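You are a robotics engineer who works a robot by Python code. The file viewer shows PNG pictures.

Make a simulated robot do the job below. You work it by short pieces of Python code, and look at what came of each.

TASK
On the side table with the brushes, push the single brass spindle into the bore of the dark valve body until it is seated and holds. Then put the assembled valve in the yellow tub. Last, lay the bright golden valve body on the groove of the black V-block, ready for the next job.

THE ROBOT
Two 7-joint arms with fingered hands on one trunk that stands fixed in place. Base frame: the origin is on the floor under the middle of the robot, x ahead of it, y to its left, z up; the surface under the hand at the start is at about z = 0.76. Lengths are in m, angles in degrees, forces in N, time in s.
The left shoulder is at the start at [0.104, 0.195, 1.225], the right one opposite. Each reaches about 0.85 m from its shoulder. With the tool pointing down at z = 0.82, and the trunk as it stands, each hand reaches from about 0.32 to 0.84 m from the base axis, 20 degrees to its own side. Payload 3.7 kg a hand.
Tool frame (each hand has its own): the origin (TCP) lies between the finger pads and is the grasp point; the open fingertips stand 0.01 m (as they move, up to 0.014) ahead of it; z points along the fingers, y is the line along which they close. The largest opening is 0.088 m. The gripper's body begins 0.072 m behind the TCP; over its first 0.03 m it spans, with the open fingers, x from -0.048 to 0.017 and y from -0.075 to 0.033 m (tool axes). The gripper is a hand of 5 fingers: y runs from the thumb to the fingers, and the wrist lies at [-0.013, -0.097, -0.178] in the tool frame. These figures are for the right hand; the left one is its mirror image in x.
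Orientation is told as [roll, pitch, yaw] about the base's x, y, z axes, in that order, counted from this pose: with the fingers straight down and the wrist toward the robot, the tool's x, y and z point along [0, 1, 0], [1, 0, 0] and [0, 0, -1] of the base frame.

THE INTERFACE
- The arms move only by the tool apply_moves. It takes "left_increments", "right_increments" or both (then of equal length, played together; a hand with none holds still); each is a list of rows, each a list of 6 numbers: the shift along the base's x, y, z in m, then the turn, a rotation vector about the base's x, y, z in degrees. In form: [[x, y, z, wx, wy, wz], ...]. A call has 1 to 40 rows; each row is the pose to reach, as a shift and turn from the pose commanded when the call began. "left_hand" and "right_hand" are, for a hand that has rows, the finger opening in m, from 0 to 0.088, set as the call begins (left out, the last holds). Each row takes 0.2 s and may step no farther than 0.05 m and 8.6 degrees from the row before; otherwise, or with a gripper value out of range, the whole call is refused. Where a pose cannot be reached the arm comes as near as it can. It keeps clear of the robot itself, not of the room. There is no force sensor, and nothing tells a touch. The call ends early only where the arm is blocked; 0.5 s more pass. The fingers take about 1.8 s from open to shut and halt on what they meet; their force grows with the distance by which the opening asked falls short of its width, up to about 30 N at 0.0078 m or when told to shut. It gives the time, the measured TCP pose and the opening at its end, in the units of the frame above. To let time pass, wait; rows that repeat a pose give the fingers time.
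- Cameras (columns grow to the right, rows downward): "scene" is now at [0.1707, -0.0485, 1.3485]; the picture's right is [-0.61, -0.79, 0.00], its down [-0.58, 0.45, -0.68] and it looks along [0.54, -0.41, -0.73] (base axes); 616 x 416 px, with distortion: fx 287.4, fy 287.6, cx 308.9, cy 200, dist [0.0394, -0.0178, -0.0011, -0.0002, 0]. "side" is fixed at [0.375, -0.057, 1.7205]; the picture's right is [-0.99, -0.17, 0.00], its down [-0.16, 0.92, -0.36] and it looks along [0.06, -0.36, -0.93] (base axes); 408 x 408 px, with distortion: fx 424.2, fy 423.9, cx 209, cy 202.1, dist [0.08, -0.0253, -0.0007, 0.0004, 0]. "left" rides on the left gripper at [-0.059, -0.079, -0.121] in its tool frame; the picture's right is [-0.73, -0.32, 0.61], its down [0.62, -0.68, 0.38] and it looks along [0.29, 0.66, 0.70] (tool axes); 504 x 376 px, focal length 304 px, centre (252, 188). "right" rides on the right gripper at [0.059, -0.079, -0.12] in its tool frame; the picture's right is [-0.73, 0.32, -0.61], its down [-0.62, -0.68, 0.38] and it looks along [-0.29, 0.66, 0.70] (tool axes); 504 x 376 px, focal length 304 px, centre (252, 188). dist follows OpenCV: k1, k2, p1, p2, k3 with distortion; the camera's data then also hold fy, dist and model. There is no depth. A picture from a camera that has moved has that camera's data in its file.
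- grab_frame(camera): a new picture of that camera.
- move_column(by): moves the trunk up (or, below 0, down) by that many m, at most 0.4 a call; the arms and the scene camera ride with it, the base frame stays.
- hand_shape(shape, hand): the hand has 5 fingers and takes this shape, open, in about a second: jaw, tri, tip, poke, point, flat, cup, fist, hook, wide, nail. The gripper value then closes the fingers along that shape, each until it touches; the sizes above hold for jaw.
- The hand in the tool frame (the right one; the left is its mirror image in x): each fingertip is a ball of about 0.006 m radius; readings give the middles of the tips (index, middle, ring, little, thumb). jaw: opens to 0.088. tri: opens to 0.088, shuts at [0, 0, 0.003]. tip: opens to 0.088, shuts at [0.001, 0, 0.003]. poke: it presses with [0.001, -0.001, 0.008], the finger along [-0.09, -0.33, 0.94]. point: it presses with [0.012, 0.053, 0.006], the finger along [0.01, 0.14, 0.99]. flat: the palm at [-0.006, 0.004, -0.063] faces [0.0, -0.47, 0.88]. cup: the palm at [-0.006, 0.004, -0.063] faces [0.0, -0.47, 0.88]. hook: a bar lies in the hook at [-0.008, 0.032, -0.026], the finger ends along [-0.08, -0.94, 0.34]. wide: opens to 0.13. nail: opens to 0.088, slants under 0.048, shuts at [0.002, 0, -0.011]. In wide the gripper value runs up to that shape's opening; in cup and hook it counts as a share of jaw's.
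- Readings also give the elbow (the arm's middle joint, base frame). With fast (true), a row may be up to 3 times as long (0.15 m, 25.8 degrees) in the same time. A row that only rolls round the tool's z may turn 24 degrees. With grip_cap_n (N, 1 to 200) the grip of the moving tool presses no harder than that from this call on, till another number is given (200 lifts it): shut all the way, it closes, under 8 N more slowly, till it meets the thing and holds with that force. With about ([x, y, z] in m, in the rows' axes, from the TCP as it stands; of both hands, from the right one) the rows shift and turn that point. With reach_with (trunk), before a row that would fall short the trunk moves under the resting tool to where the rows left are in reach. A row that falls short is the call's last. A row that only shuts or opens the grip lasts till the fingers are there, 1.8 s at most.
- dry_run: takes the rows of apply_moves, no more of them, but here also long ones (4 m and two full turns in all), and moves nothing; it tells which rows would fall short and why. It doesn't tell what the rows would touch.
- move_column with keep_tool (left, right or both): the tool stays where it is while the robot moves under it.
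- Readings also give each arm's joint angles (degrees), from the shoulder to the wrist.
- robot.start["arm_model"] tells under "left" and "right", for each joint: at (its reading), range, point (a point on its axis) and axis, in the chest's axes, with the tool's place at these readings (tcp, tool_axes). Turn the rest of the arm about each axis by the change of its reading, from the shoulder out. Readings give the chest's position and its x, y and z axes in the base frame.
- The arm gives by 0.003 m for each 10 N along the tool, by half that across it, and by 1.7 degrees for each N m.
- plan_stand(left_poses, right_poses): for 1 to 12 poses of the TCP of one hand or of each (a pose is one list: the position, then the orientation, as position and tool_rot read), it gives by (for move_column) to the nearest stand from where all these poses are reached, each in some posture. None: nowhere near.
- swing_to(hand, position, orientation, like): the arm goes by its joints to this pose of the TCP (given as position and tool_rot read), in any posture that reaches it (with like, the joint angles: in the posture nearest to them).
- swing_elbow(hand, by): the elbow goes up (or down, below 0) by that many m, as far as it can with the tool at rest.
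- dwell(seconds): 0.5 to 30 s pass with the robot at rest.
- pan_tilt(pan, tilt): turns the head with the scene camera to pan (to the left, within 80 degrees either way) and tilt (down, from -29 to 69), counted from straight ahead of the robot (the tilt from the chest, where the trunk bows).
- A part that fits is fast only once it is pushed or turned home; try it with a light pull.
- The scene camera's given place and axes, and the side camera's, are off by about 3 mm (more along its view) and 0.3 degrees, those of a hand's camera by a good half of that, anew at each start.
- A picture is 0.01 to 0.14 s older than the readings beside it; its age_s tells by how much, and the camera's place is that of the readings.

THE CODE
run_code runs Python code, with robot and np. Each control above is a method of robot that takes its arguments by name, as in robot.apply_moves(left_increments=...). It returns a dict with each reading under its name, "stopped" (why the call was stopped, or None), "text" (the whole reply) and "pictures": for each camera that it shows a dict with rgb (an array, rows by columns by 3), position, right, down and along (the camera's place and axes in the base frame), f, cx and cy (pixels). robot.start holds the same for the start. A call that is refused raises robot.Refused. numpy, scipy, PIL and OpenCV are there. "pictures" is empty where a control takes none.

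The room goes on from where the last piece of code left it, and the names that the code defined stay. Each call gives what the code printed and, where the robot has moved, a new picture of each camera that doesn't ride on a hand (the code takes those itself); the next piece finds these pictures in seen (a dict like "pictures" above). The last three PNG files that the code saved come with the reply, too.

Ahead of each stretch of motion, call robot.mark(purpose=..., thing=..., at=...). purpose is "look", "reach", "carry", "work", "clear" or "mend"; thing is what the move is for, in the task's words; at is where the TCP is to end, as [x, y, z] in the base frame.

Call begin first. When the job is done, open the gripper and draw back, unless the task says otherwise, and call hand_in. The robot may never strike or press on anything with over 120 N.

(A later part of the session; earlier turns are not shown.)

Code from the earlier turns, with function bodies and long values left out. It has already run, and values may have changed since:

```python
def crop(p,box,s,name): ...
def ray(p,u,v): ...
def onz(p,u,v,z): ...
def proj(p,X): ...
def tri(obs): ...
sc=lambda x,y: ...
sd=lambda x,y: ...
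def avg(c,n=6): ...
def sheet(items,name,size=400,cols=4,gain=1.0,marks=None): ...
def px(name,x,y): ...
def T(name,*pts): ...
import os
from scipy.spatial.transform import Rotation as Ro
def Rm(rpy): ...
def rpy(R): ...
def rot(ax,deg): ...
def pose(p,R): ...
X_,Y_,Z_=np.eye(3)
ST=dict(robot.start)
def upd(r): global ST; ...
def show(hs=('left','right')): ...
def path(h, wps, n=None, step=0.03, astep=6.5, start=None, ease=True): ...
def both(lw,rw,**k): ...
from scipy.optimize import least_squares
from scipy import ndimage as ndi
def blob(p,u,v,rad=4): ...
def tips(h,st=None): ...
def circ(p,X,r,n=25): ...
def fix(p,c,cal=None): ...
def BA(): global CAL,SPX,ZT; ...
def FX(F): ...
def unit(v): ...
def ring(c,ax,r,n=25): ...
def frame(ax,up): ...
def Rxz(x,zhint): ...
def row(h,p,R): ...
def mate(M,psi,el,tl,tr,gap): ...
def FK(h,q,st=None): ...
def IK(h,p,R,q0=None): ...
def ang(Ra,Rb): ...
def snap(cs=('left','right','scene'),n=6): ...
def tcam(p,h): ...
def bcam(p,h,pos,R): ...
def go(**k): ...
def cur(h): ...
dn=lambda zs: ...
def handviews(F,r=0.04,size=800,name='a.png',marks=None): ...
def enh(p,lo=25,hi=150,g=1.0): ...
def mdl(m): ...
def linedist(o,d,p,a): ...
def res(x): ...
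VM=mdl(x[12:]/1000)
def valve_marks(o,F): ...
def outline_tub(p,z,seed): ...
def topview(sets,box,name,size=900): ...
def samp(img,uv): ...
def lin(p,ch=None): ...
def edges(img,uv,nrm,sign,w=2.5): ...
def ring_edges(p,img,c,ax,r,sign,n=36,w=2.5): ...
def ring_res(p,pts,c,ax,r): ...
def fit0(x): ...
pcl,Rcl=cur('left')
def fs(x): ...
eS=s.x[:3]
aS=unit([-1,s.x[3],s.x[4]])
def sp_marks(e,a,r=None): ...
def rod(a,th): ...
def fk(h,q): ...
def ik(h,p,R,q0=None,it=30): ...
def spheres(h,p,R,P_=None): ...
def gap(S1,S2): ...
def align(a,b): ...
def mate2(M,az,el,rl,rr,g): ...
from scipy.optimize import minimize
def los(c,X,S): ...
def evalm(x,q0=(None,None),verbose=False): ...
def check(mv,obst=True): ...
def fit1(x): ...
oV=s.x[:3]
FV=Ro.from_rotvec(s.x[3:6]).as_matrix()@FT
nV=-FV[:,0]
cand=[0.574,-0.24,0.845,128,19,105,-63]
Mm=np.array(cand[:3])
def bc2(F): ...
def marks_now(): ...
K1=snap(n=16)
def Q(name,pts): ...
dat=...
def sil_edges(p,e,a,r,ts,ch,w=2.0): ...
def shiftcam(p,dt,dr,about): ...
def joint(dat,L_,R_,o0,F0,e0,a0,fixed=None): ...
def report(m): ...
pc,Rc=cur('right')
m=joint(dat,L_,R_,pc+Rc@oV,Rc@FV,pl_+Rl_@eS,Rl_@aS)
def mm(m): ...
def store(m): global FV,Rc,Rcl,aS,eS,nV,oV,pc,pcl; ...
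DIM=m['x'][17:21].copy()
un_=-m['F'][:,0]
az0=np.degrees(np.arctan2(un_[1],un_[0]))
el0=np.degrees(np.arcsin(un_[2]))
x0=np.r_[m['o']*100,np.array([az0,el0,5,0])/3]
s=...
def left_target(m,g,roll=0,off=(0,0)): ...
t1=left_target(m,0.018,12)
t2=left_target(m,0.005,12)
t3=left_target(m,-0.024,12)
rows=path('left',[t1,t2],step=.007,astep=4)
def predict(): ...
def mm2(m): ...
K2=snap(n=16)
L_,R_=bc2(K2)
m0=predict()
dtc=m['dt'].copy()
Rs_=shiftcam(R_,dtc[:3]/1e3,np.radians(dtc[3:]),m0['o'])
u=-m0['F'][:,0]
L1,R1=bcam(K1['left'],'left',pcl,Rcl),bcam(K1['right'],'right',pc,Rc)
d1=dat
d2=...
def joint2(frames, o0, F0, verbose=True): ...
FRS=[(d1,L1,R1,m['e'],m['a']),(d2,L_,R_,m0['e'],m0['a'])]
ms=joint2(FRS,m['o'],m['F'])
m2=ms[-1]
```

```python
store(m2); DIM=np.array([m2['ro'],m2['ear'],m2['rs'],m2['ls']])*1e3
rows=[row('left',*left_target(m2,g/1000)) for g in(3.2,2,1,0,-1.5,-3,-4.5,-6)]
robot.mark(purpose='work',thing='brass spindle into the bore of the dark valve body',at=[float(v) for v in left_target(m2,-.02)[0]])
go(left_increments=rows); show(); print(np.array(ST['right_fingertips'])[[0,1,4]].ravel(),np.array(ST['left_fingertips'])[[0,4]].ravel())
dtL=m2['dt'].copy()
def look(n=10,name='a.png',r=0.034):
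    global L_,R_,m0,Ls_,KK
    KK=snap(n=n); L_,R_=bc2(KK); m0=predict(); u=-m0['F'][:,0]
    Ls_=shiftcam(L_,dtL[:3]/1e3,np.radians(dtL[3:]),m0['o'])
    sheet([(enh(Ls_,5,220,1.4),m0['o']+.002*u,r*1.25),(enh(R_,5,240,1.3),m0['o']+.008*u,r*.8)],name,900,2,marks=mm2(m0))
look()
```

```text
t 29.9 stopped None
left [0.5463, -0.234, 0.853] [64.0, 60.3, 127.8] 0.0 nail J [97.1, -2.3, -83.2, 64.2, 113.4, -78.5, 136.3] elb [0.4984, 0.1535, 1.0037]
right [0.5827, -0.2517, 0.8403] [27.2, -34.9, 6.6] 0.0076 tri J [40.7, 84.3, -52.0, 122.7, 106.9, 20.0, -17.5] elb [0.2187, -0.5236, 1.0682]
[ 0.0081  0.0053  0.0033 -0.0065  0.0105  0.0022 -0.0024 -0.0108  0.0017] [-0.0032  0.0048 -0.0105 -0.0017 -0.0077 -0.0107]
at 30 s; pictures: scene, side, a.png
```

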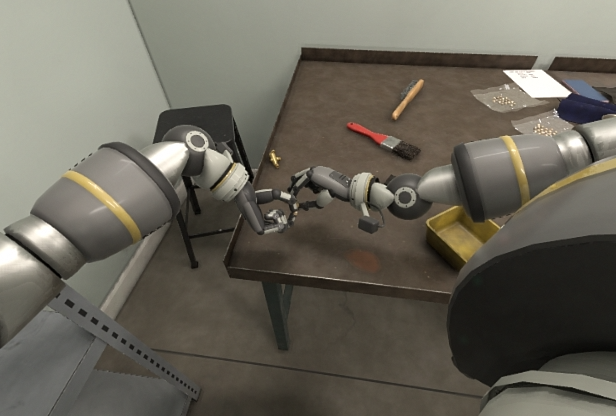

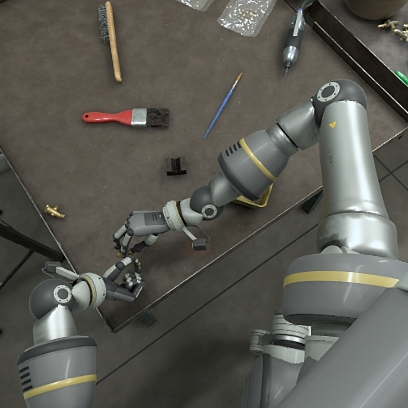

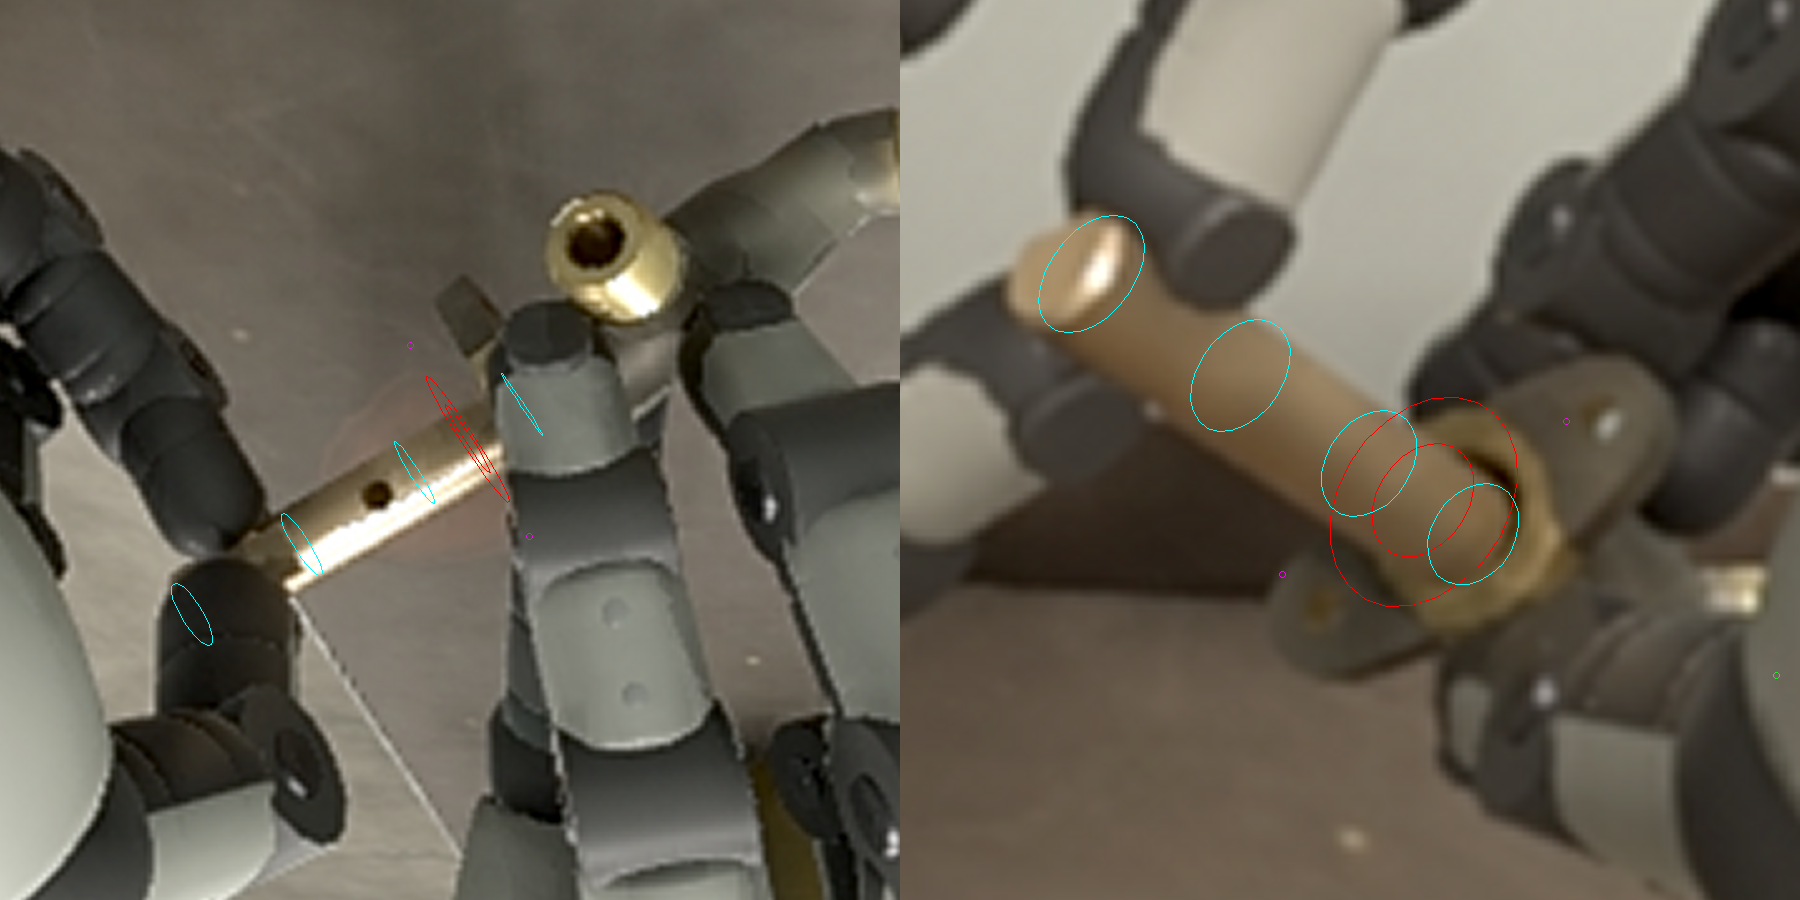

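```python
K3=snap(n=16); L_,R_=bc2(K3); u=-m0['F'][:,0]; c0=m0['o']-.004*u
sheet([(enh(L_,5,200,1.5),c0,0.019),(enh(R_,15,170,1.2),c0,0.017)],'a.png',900,2)
sheet([(enh(L_,5,220,1.3),m0['o']-.005*u,0.05),(enh(R_,5,240,1.2),m0['o']+.008*u,0.036)],'b.png',900,2)
sheet([(enh(K3['scene'],5,200,1.2),m0['o']+.008*u,0.035)],'c.png',700,1)
```

```text
at 30 s; pictures: a.png, b.png, c.png
```

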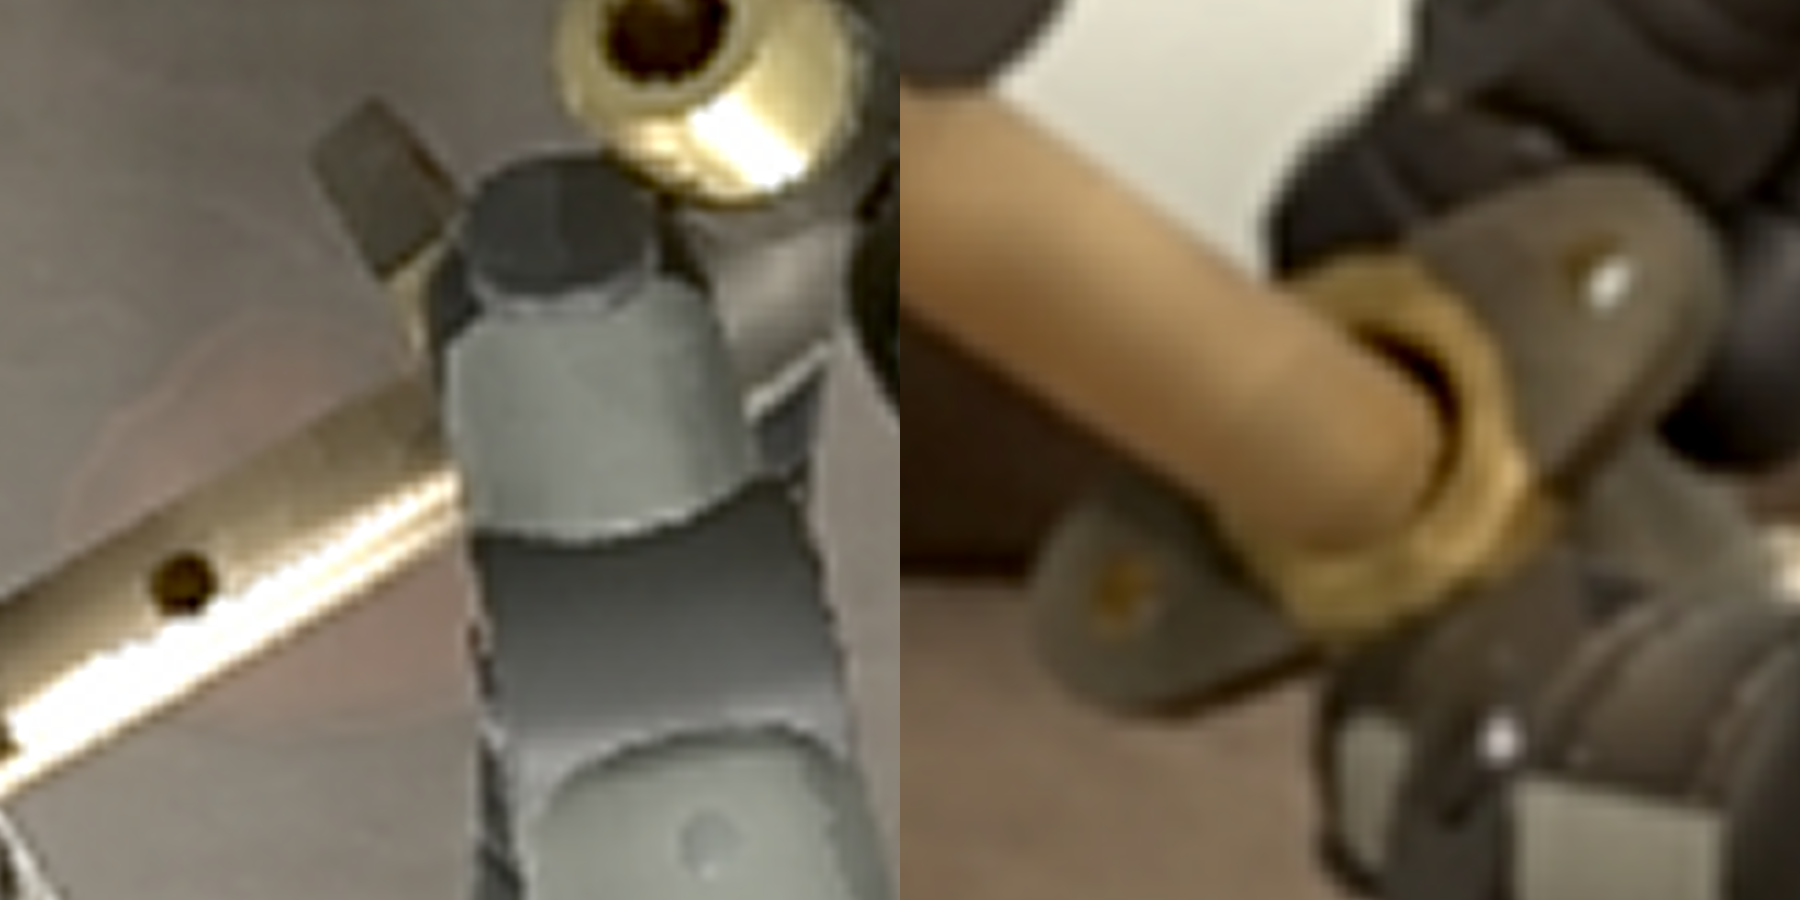

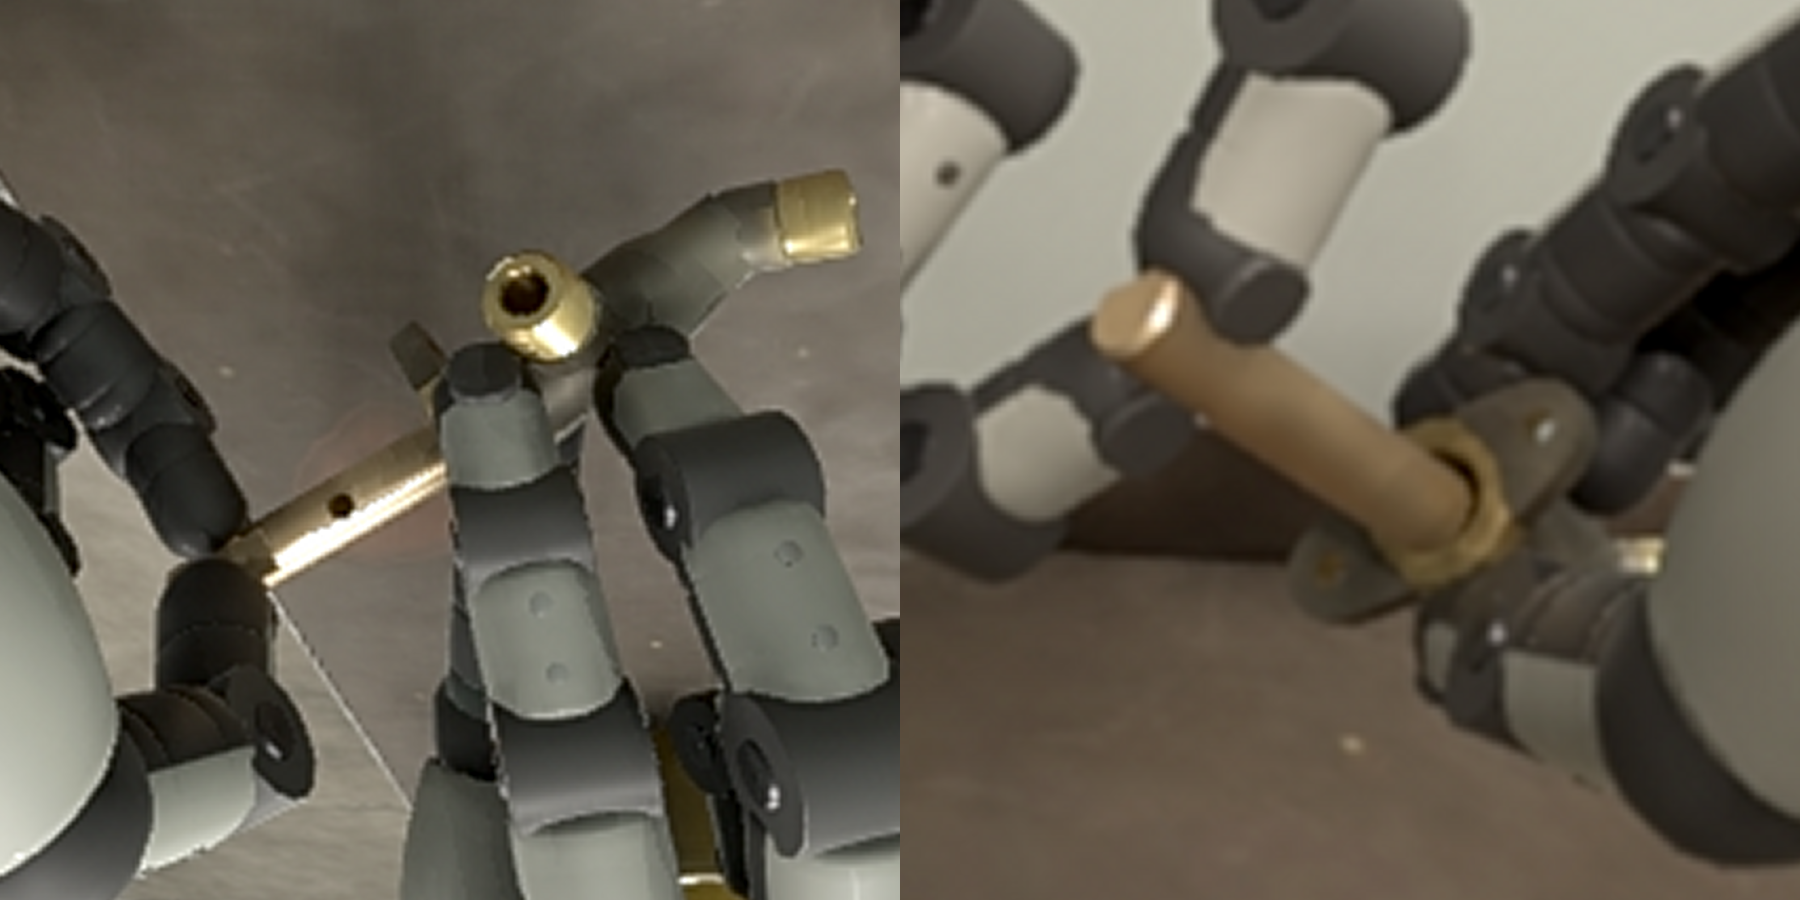

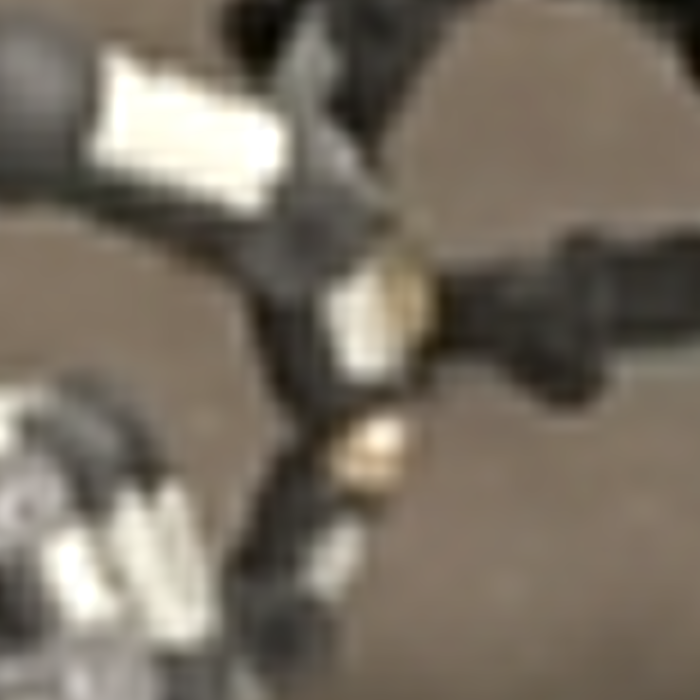

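```python
GD=dict(ro=m2['ro'],ear=m2['ear'],rs=m2['rs'],ls=m2['ls'],re=m2['re'],noz=m2['noz'],port=m2['port'])
# where the cross hole sits along the spindle, from the earlier left view
sheet([(bcam(K2['left'],'left',pcl,Rcl),m0['o']+.003*u,0.017)],'t1.png',900,2); os.remove('t1.png')
c,dd=ray(m2['L'],*px('t1.png',62,678)[1:]); 
def axial_on_surface(c,dd,e,a,r):
    w=c-e; wp=w-a*(w@a); dp=dd-a*(dd@a); A_=dp@dp;B_=2*wp@dp;C_=wp@wp-r*r; t=(-B_-np.sqrt(max(B_*B_-4*A_*C_,0)))/(2*A_); return -((c+t*dd-e)@a)
GD['hole']=axial_on_surface(c,dd,m2['e'],m2['a'],m2['rs']); print(GD)
def joint3(d,Lc,Rc_,m0,dt0):
    o0,F0,e0,a0=m0['o'],m0['F'],m0['e'],m0['a']; b1=unit(np.cross(a0,Z_));b2=np.cross(a0,b1)
    def un(x):
        y=x[6:]
        return dict(GD,o=o0+x[:3]/1e3,F=Ro.from_rotvec(x[3:6],degrees=True).as_matrix()@F0,e=e0+y[:3]/1e3,a=unit(a0+np.radians(y[3])*b1+np.radians(y[4])*b2),L=shiftcam(Lc,y[5:8]/1e3,np.radians(y[8:11]),o0),R=Rc_,dt=y[5:11])
    def res(x):
        m=un(x); r=[]; o,F=m['o'],m['F']
        for k in'LR':
            p=m[k]; q=d[k]
            for n,X,w in(('earB',o-F[:,2]*m['ear'],1),('earT',o+F[:,2]*m['ear'],1),('bore',o,1),('noz',o+F@m['noz'],.7),('port',o+F@m['port'],.7),('tip',m['e'],.7),('rear',m['e']-m['ls']*m['a'],.4)):
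                if n in q: r+=list((proj(p,X)[0]-q[n])*w)
            if 'outer' in q: r+=list(ring_res(p,q['outer'],o,F[:,0],m['ro'])*.6)
            if 'tiparc' in q: r+=list(ring_res(p,q['tiparc'],m['e']-.0003*m['a'],m['a'],m['rs']-.0001)*.5)
            if 'hole' in q: r.append((axial_on_surface(*ray(p,*q['hole']),m['e'],m['a'],m['rs'])-m['hole'])*2000)
            for uv in q.get('earside',[]): r.append((linedist(*ray(p,*uv),o-F[:,2]*m['ear'],F[:,0])-m['re'])*2000*.8)
            if 'earcorner' in q:
                ce=o-F[:,2]*m['ear']; n_=unit(np.cross(ce-p['position'],F[:,0])); n_*=-np.sign(n_@F[:,2]); r+=list((proj(p,ce+n_*m['re'])[0]-q['earcorner'])*.8)
            if 'sil' in q:
                w=3/np.sqrt(len(q['sil']))
                for uv in q['sil']: r.append((linedist(*ray(p,*uv),m['e'],m['a'])-m['rs'])*2000*w)
        r+=list((m['dt']-dt0)*[.3,.3,.3,1,1,1])+list(x[:11]*.005)
        return np.array(r)
    s=least_squares(res,np.r_[np.zeros(11),dt0]); cov=np.linalg.inv(s.jac.T@s.jac)*max(np.mean(s.fun**2)*1.5,.04)
    def outp(x): m=un(x); return np.r_[(m['e']-m['o'])@m['F']*1000,np.degrees(m['a']@m['F'])[1:]]
    Jo=np.array([(outp(s.x+1e-3*e)-outp(s.x))/1e-3 for e in np.eye(len(s.x))]).T; m=un(s.x)
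    print('rms %.2f'%np.sqrt(np.mean(s.fun**2)),'tip mm, dir deg',outp(s.x).round(2),'sd',np.sqrt(np.diag(Jo@cov@Jo.T)).round(2),'cam',m['dt'].round(2))
    print(' valve moved',((m['o']-o0)@F0*1000).round(1),(s.x[3:6]@F0).round(1),' spindle tip moved',((m['e']-e0)@F0*1000).round(1),np.degrees((m['a']-a0)@F0).round(1))
    return m
d3=dict(L=dict(earcorner=Q('a.png',[(312,150)])[0],earside=Q('a.png',[(372,97)]),port=Q('b.png',[(522,292)])[0],noz=Q('b.png',[(820,214)])[0],hole=Q('a.png',[(185,583)])[0],
               sil=sil_edges(L_,m0['e'],m0['a'],m0['rs'],np.linspace(.008,.024,14),[1,0,-.6],3)),
        R=dict(earB=Q('a.png',[(1125,590)])[0],earT=Q('a.png',[(1595,275)])[0],outer=Q('a.png',[(1380,255),(1290,285),(1490,370),(1520,470),(1470,570),(1400,622),(1330,635),(1250,570)]),
               sil=Q('a.png',[(1010,105),(1150,195),(1260,270),(910,320),(1050,405),(1190,495)]),tiparc=Q('a.png',[(1420,385),(1440,430),(1425,490),(1380,535),(1300,548)]),rear=Q('b.png',[(1133,316)])[0]))
m3=joint3(d3,L_,R_,m0,dtL)
def showfit(m,name='a2.png',r=.024):
    u=-m['F'][:,0]
    sheet([(enh(m['L'],5,220,1.4),m['o']-.003*u,r*1.6),(enh(m['R'],5,220,1.2),m['o']+.008*u,r)],name,900,2,marks=mm2(m)+[(m['o']+m['F']@m['port'],'lime'),(ring(m['o']-m['F'][:,2]*m['ear'],u,m['re']),'magenta'),(np.array([m['o']-.04*u,m['o']+.04*u]),'white')])
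showfit(m3)
```

```text
{'ro': np.float64(0.006937150075375353), 'ear': np.float64(0.01082144045248708), 'rs': np.float64(0.0034658674604064704), 'ls': np.float64(0.0371481898183151), 're': np.float64(0.003667629920147804), 'noz': array([0.0428, 0.0006, 0.0046]), 'port': array([0.016 , 0.0188, 0.0003]), 'hole': np.float64(0.01657242983071075)}
rms 0.72 tip mm, dir deg [-0.4  -2.25  0.17 -8.69  2.85] sd [0.7  0.65 0.39 2.41 1.44] cam [-2.28  2.21  5.98 -0.09 -0.21 -0.1 ]
 valve moved [ 1.6 -1.2  1.5] [-8.   2.3  7.9]  spindle tip moved [-4.4 -3.4  2. ] [-0.  -0.5  1.2]
at 30 s; pictures: a2.png
```

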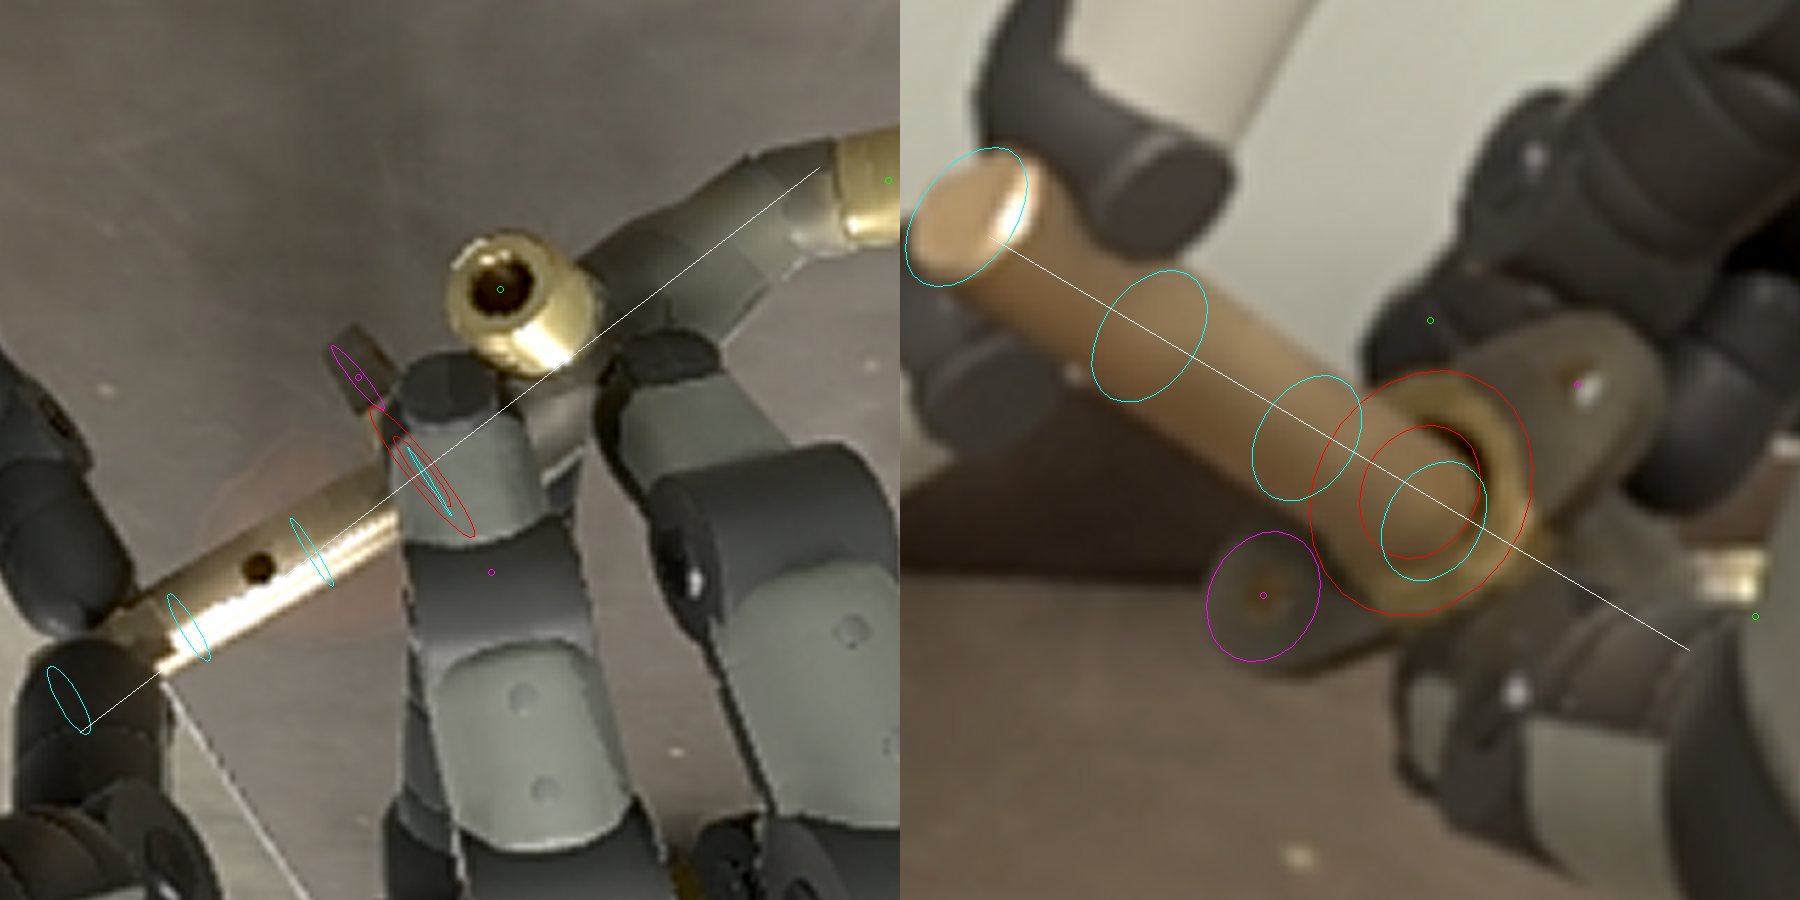

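```python
def darkspot(p,X,rad=7):
    u_,v_=proj(p,X)[0]; g=p['rgb'].astype(float).mean(2); d=ndi.gaussian_filter(g,4)-ndi.gaussian_filter(g,1.5)
    iu,iv=int(round(u_)),int(round(v_)); w=d[iv-rad:iv+rad+1,iu-rad:iu+rad+1]; j,i=np.unravel_index(w.argmax(),w.shape); iu+=i-rad; iv+=j-rad
    w=g[iv-4:iv+5,iu-4:iu+5]; w=np.clip(w.min()+35-w,0,25); yy,xx=np.mgrid[-4:5,-4:5]; w=w*(xx**2+yy**2<=14)
    return np.array([iu+(w*xx).sum()/w.sum(),iv+(w*yy).sum()/w.sum()])
for mk in ms:
    hq=darkspot(mk['L'],mk['e']-.015*mk['a'],5); print(hq,axial_on_surface(*ray(mk['L'],*hq),mk['e'],mk['a'],mk['rs']))
GD['hole']=axial_on_surface(*ray(mk['L'],*hq),mk['e'],mk['a'],mk['rs'])
print(d3['L']['hole'],darkspot(L_,m0['e']-.015*m0['a'],5))
m3=joint3(d3,L_,R_,m0,dtL); showfit(m3)
```

```text
[282.9065 222.2283] 0.014855273368498777
[282.7893 222.1241] 0.014741874827808027
[282.0061 224.0322] [281.8774 224.0712]
rms 0.69 tip mm, dir deg [-1.67 -2.49  0.25 -8.27  2.88] sd [0.66 0.61 0.37 2.3  1.38] cam [-1.99  1.58  5.26  0.11 -0.05  0.13]
 valve moved [ 2.2 -0.8  1.3] [-8.1  2.3  7.6]  spindle tip moved [-5.1 -3.5  2. ] [-0.  -0.4  1.2]
at 30 s; pictures: a2.png
```

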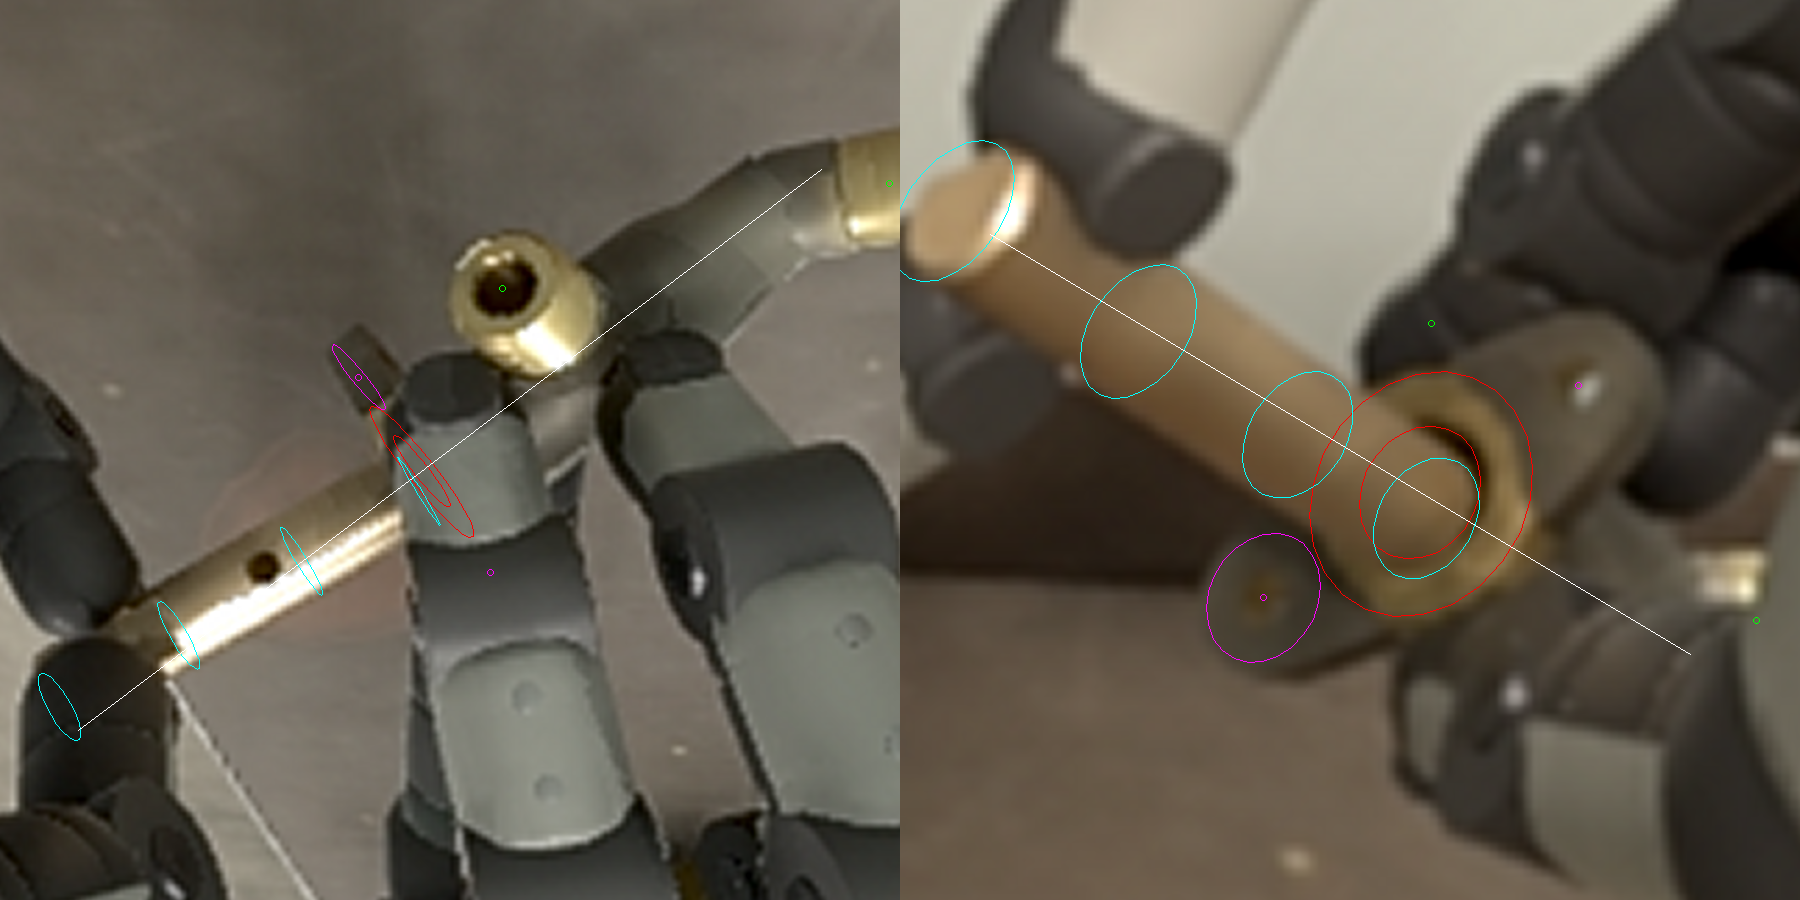

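```python
def resid(m,d):
    o,F=m['o'],m['F']
    for k in'LR':
        p=m[k];q=d[k]
        for n,X in(('earB',o-F[:,2]*m['ear']),('earT',o+F[:,2]*m['ear']),('noz',o+F@m['noz']),('port',o+F@m['port']),('tip',m['e']),('rear',m['e']-m['ls']*m['a'])):
            if n in q: print(k,n,(proj(p,X)[0]-q[n]).round(1))
        if 'outer' in q: print(k,'outer',ring_res(p,q['outer'],o,F[:,0],m['ro']).round(1))
        if 'tiparc' in q: print(k,'tiparc',ring_res(p,q['tiparc'],m['e'],m['a'],m['rs']).round(1))
        print(k,'sil',np.round([(linedist(*ray(p,*uv),m['e'],m['a'])-m['rs'])*2000 for uv in q['sil']],1))
resid(m3,d3); print(); resid(m2,d2)
for F in(K2,K3): 
    for h in('left','right'): p=F[h]['raw']; print(h,p['position'],p['along'])
for h,p in zip(('left','right'),(L_,R_)): print(h,p['position'],p['along'])
print(m2['L']['position'],bcam(K2['left'],'left',pcl,Rcl)['position'])
```

```text
L noz [-1.   0.1]
L port [-0.   0.5]
L sil [-1.6 -1.6 -1.5 -1.5 -1.5 -1.5 -1.6 -1.5 -1.4 -1.5 -1.7 -1.7 -1.5 -1.6
 -1.7 -1.9 -1.9 -1.9 -2.1 -0.1 -0.2 -2.  -2.1 -2.  -2.3 -2.2 -1.9  1. ]
R earB [-0.1  0.3]
R earT [0.  0.1]
R rear [-0.3  0.2]
R outer [ 0.2  0.3 -2.4  0.2  0.8  1.1  1.  -1.4]
R tiparc [ 0.6 -0.4 -1.1 -1.6  0.2]
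R sil [0.3 0.7 0.8 0.5 0.5 0.8]

L noz [-0.1  0.1]
L port [-0.  -0.1]
L tip [0.2 0.6]
L sil [-0.4 -0.5 -0.2 -0.6 -0.7 -0.4 -0.2 -0.4 -0.3 -0.5 -0.4 -0.5 -0.4 -0.5
 -0.6  0.4 -0.6 -0.7 -0.8 -0.6 -0.6 -0.5 -0.3 -0.7 -0.6 -0.4 -0.3 -0.3]
R earB [0.2 0.4]
R earT [0.4 0.1]
R rear [ 1.1 -0.1]
R tiparc [-0.  -0.4 -0.5 -0.5]
R sil [ 0.5  0.3 -0.2  0.3  0.3  0.2 -0.3]
left [ 0.6702 -0.1765  0.9276] [-0.7687 -0.2376 -0.5939]
right [ 0.4416 -0.271   0.9066] [ 0.9551  0.1735 -0.2402]
left [ 0.6771 -0.1818  0.9236] [-0.7722 -0.2322 -0.5915]
right [ 0.4433 -0.2699  0.9052] [ 0.955   0.1737 -0.2402]
left [ 0.6793 -0.1832  0.9218] [-0.7712 -0.2374 -0.5906]
right [ 0.4416 -0.2727  0.908 ] [ 0.9535  0.1775 -0.2436]
[ 0.6698 -0.1771  0.9299] [ 0.6706 -0.1773  0.9279]
at 30 s; pictures: none, as the robot has not moved
```

```python
d3['L']['sil']=Q('a.png',[(20,596),(200,492),(410,378),(20,788),(200,683),(455,530)])
mi=dict(m0); mi['e']=m0['e']+.005*u; 
m3=joint3(d3,L_,R_,m0,dtL); resid(m3,d3); showfit(m3)
```

```text
rms 0.46 tip mm, dir deg [-0.68 -1.85 -0.14 -8.9   3.39] sd [0.41 0.36 0.21 1.39 0.8 ] cam [-3.13  0.48  3.49  0.14 -0.17  0.25]
 valve moved [ 2.5 -0.7  1.2] [-8.3  2.4  7.3]  spindle tip moved [-4.  -2.6  1.4] [-0.  -1.2  1.7]
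L noz [-0.2  0. ]
L port [-0.2  0.3]
L sil [ 0.4  0.2 -0.5  0.2  0.1 -0.3]
R earB [-0.   0.4]
R earT [0.  0.1]
R rear [-0.5 -0.1]
R outer [ 0.3  0.5 -2.5  0.2  0.8  1.1  1.  -1.4]
R tiparc [ 0.7 -0.1 -0.8 -1.3  0.3]
R sil [0.4 0.8 0.9 0.7 0.6 0.9]
at 30 s; pictures: a2.png
```

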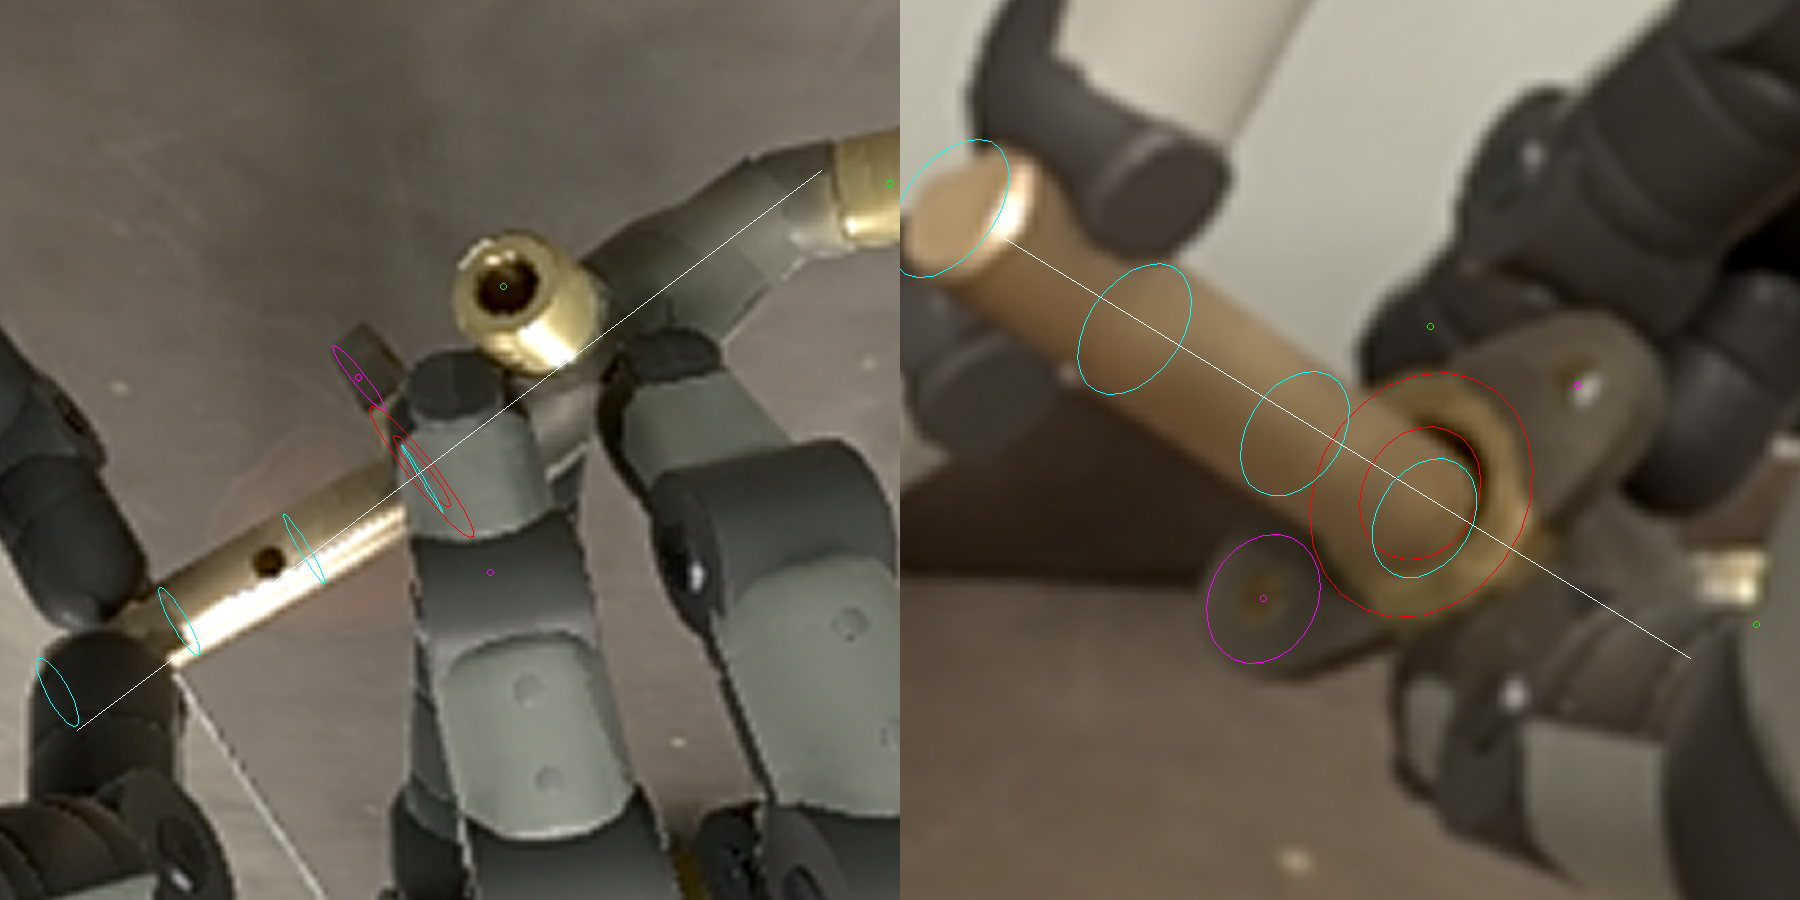

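```python
Fv_=m2['F']; 
def lrows(steps): # steps in mm along the valve's axes (in, toward port, toward top ear)
    return [list(map(float,Fv_@np.array(s[:3])/1000))+[0,0,0] for s in steps]
robot.mark(purpose='mend',thing='brass spindle at the bore',at=[float(v) for v in cur('left')[0]+Fv_@[-.007,.0008,.0003]])
go(left_increments=lrows([(-2.5,.2,.1),(-5,.6,.2),(-7,.8,.3)])); show(); print(np.array(ST['right_fingertips'])[[0,1,4]].ravel(),np.array(ST['left_fingertips'])[[0,4]].ravel())
def views():
    global KK,L_,R_,m0,u
    KK=snap(n=16); L_,R_=bc2(KK); m0=predict(); u=-m0['F'][:,0]; c0=m0['o']-.002*u
    sheet([(enh(L_,5,200,1.5),c0,0.019),(enh(R_,15,170,1.2),c0,0.017)],'a.png',900,2)
    sheet([(enh(L_,5,220,1.3),m0['o']-.005*u,0.05),(enh(R_,5,240,1.2),m0['o']+.008*u,0.036)],'b.png',900,2)
views(); K4=KK
```

```text
t 31.0 stopped None
left [0.5429, -0.2288, 0.8572] [63.9, 60.2, 127.6] 0.0 nail J [98.0, -0.9, -84.2, 66.7, 114.5, -77.4, 137.4] elb [0.5036, 0.1591, 1.0088]
right [0.5831, -0.2514, 0.8412] [27.3, -35.0, 6.7] 0.0084 tri J [40.7, 84.6, -51.9, 123.0, 107.0, 20.0, -17.4] elb [0.2178, -0.525, 1.0713]
[ 0.0082  0.0068  0.0039 -0.0073  0.0117  0.0026  0.0015 -0.013   0.0021] [-0.0032  0.0048 -0.0105 -0.0022 -0.0089 -0.0112]
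at 31 s; pictures: scene, side, a.png, b.png
```

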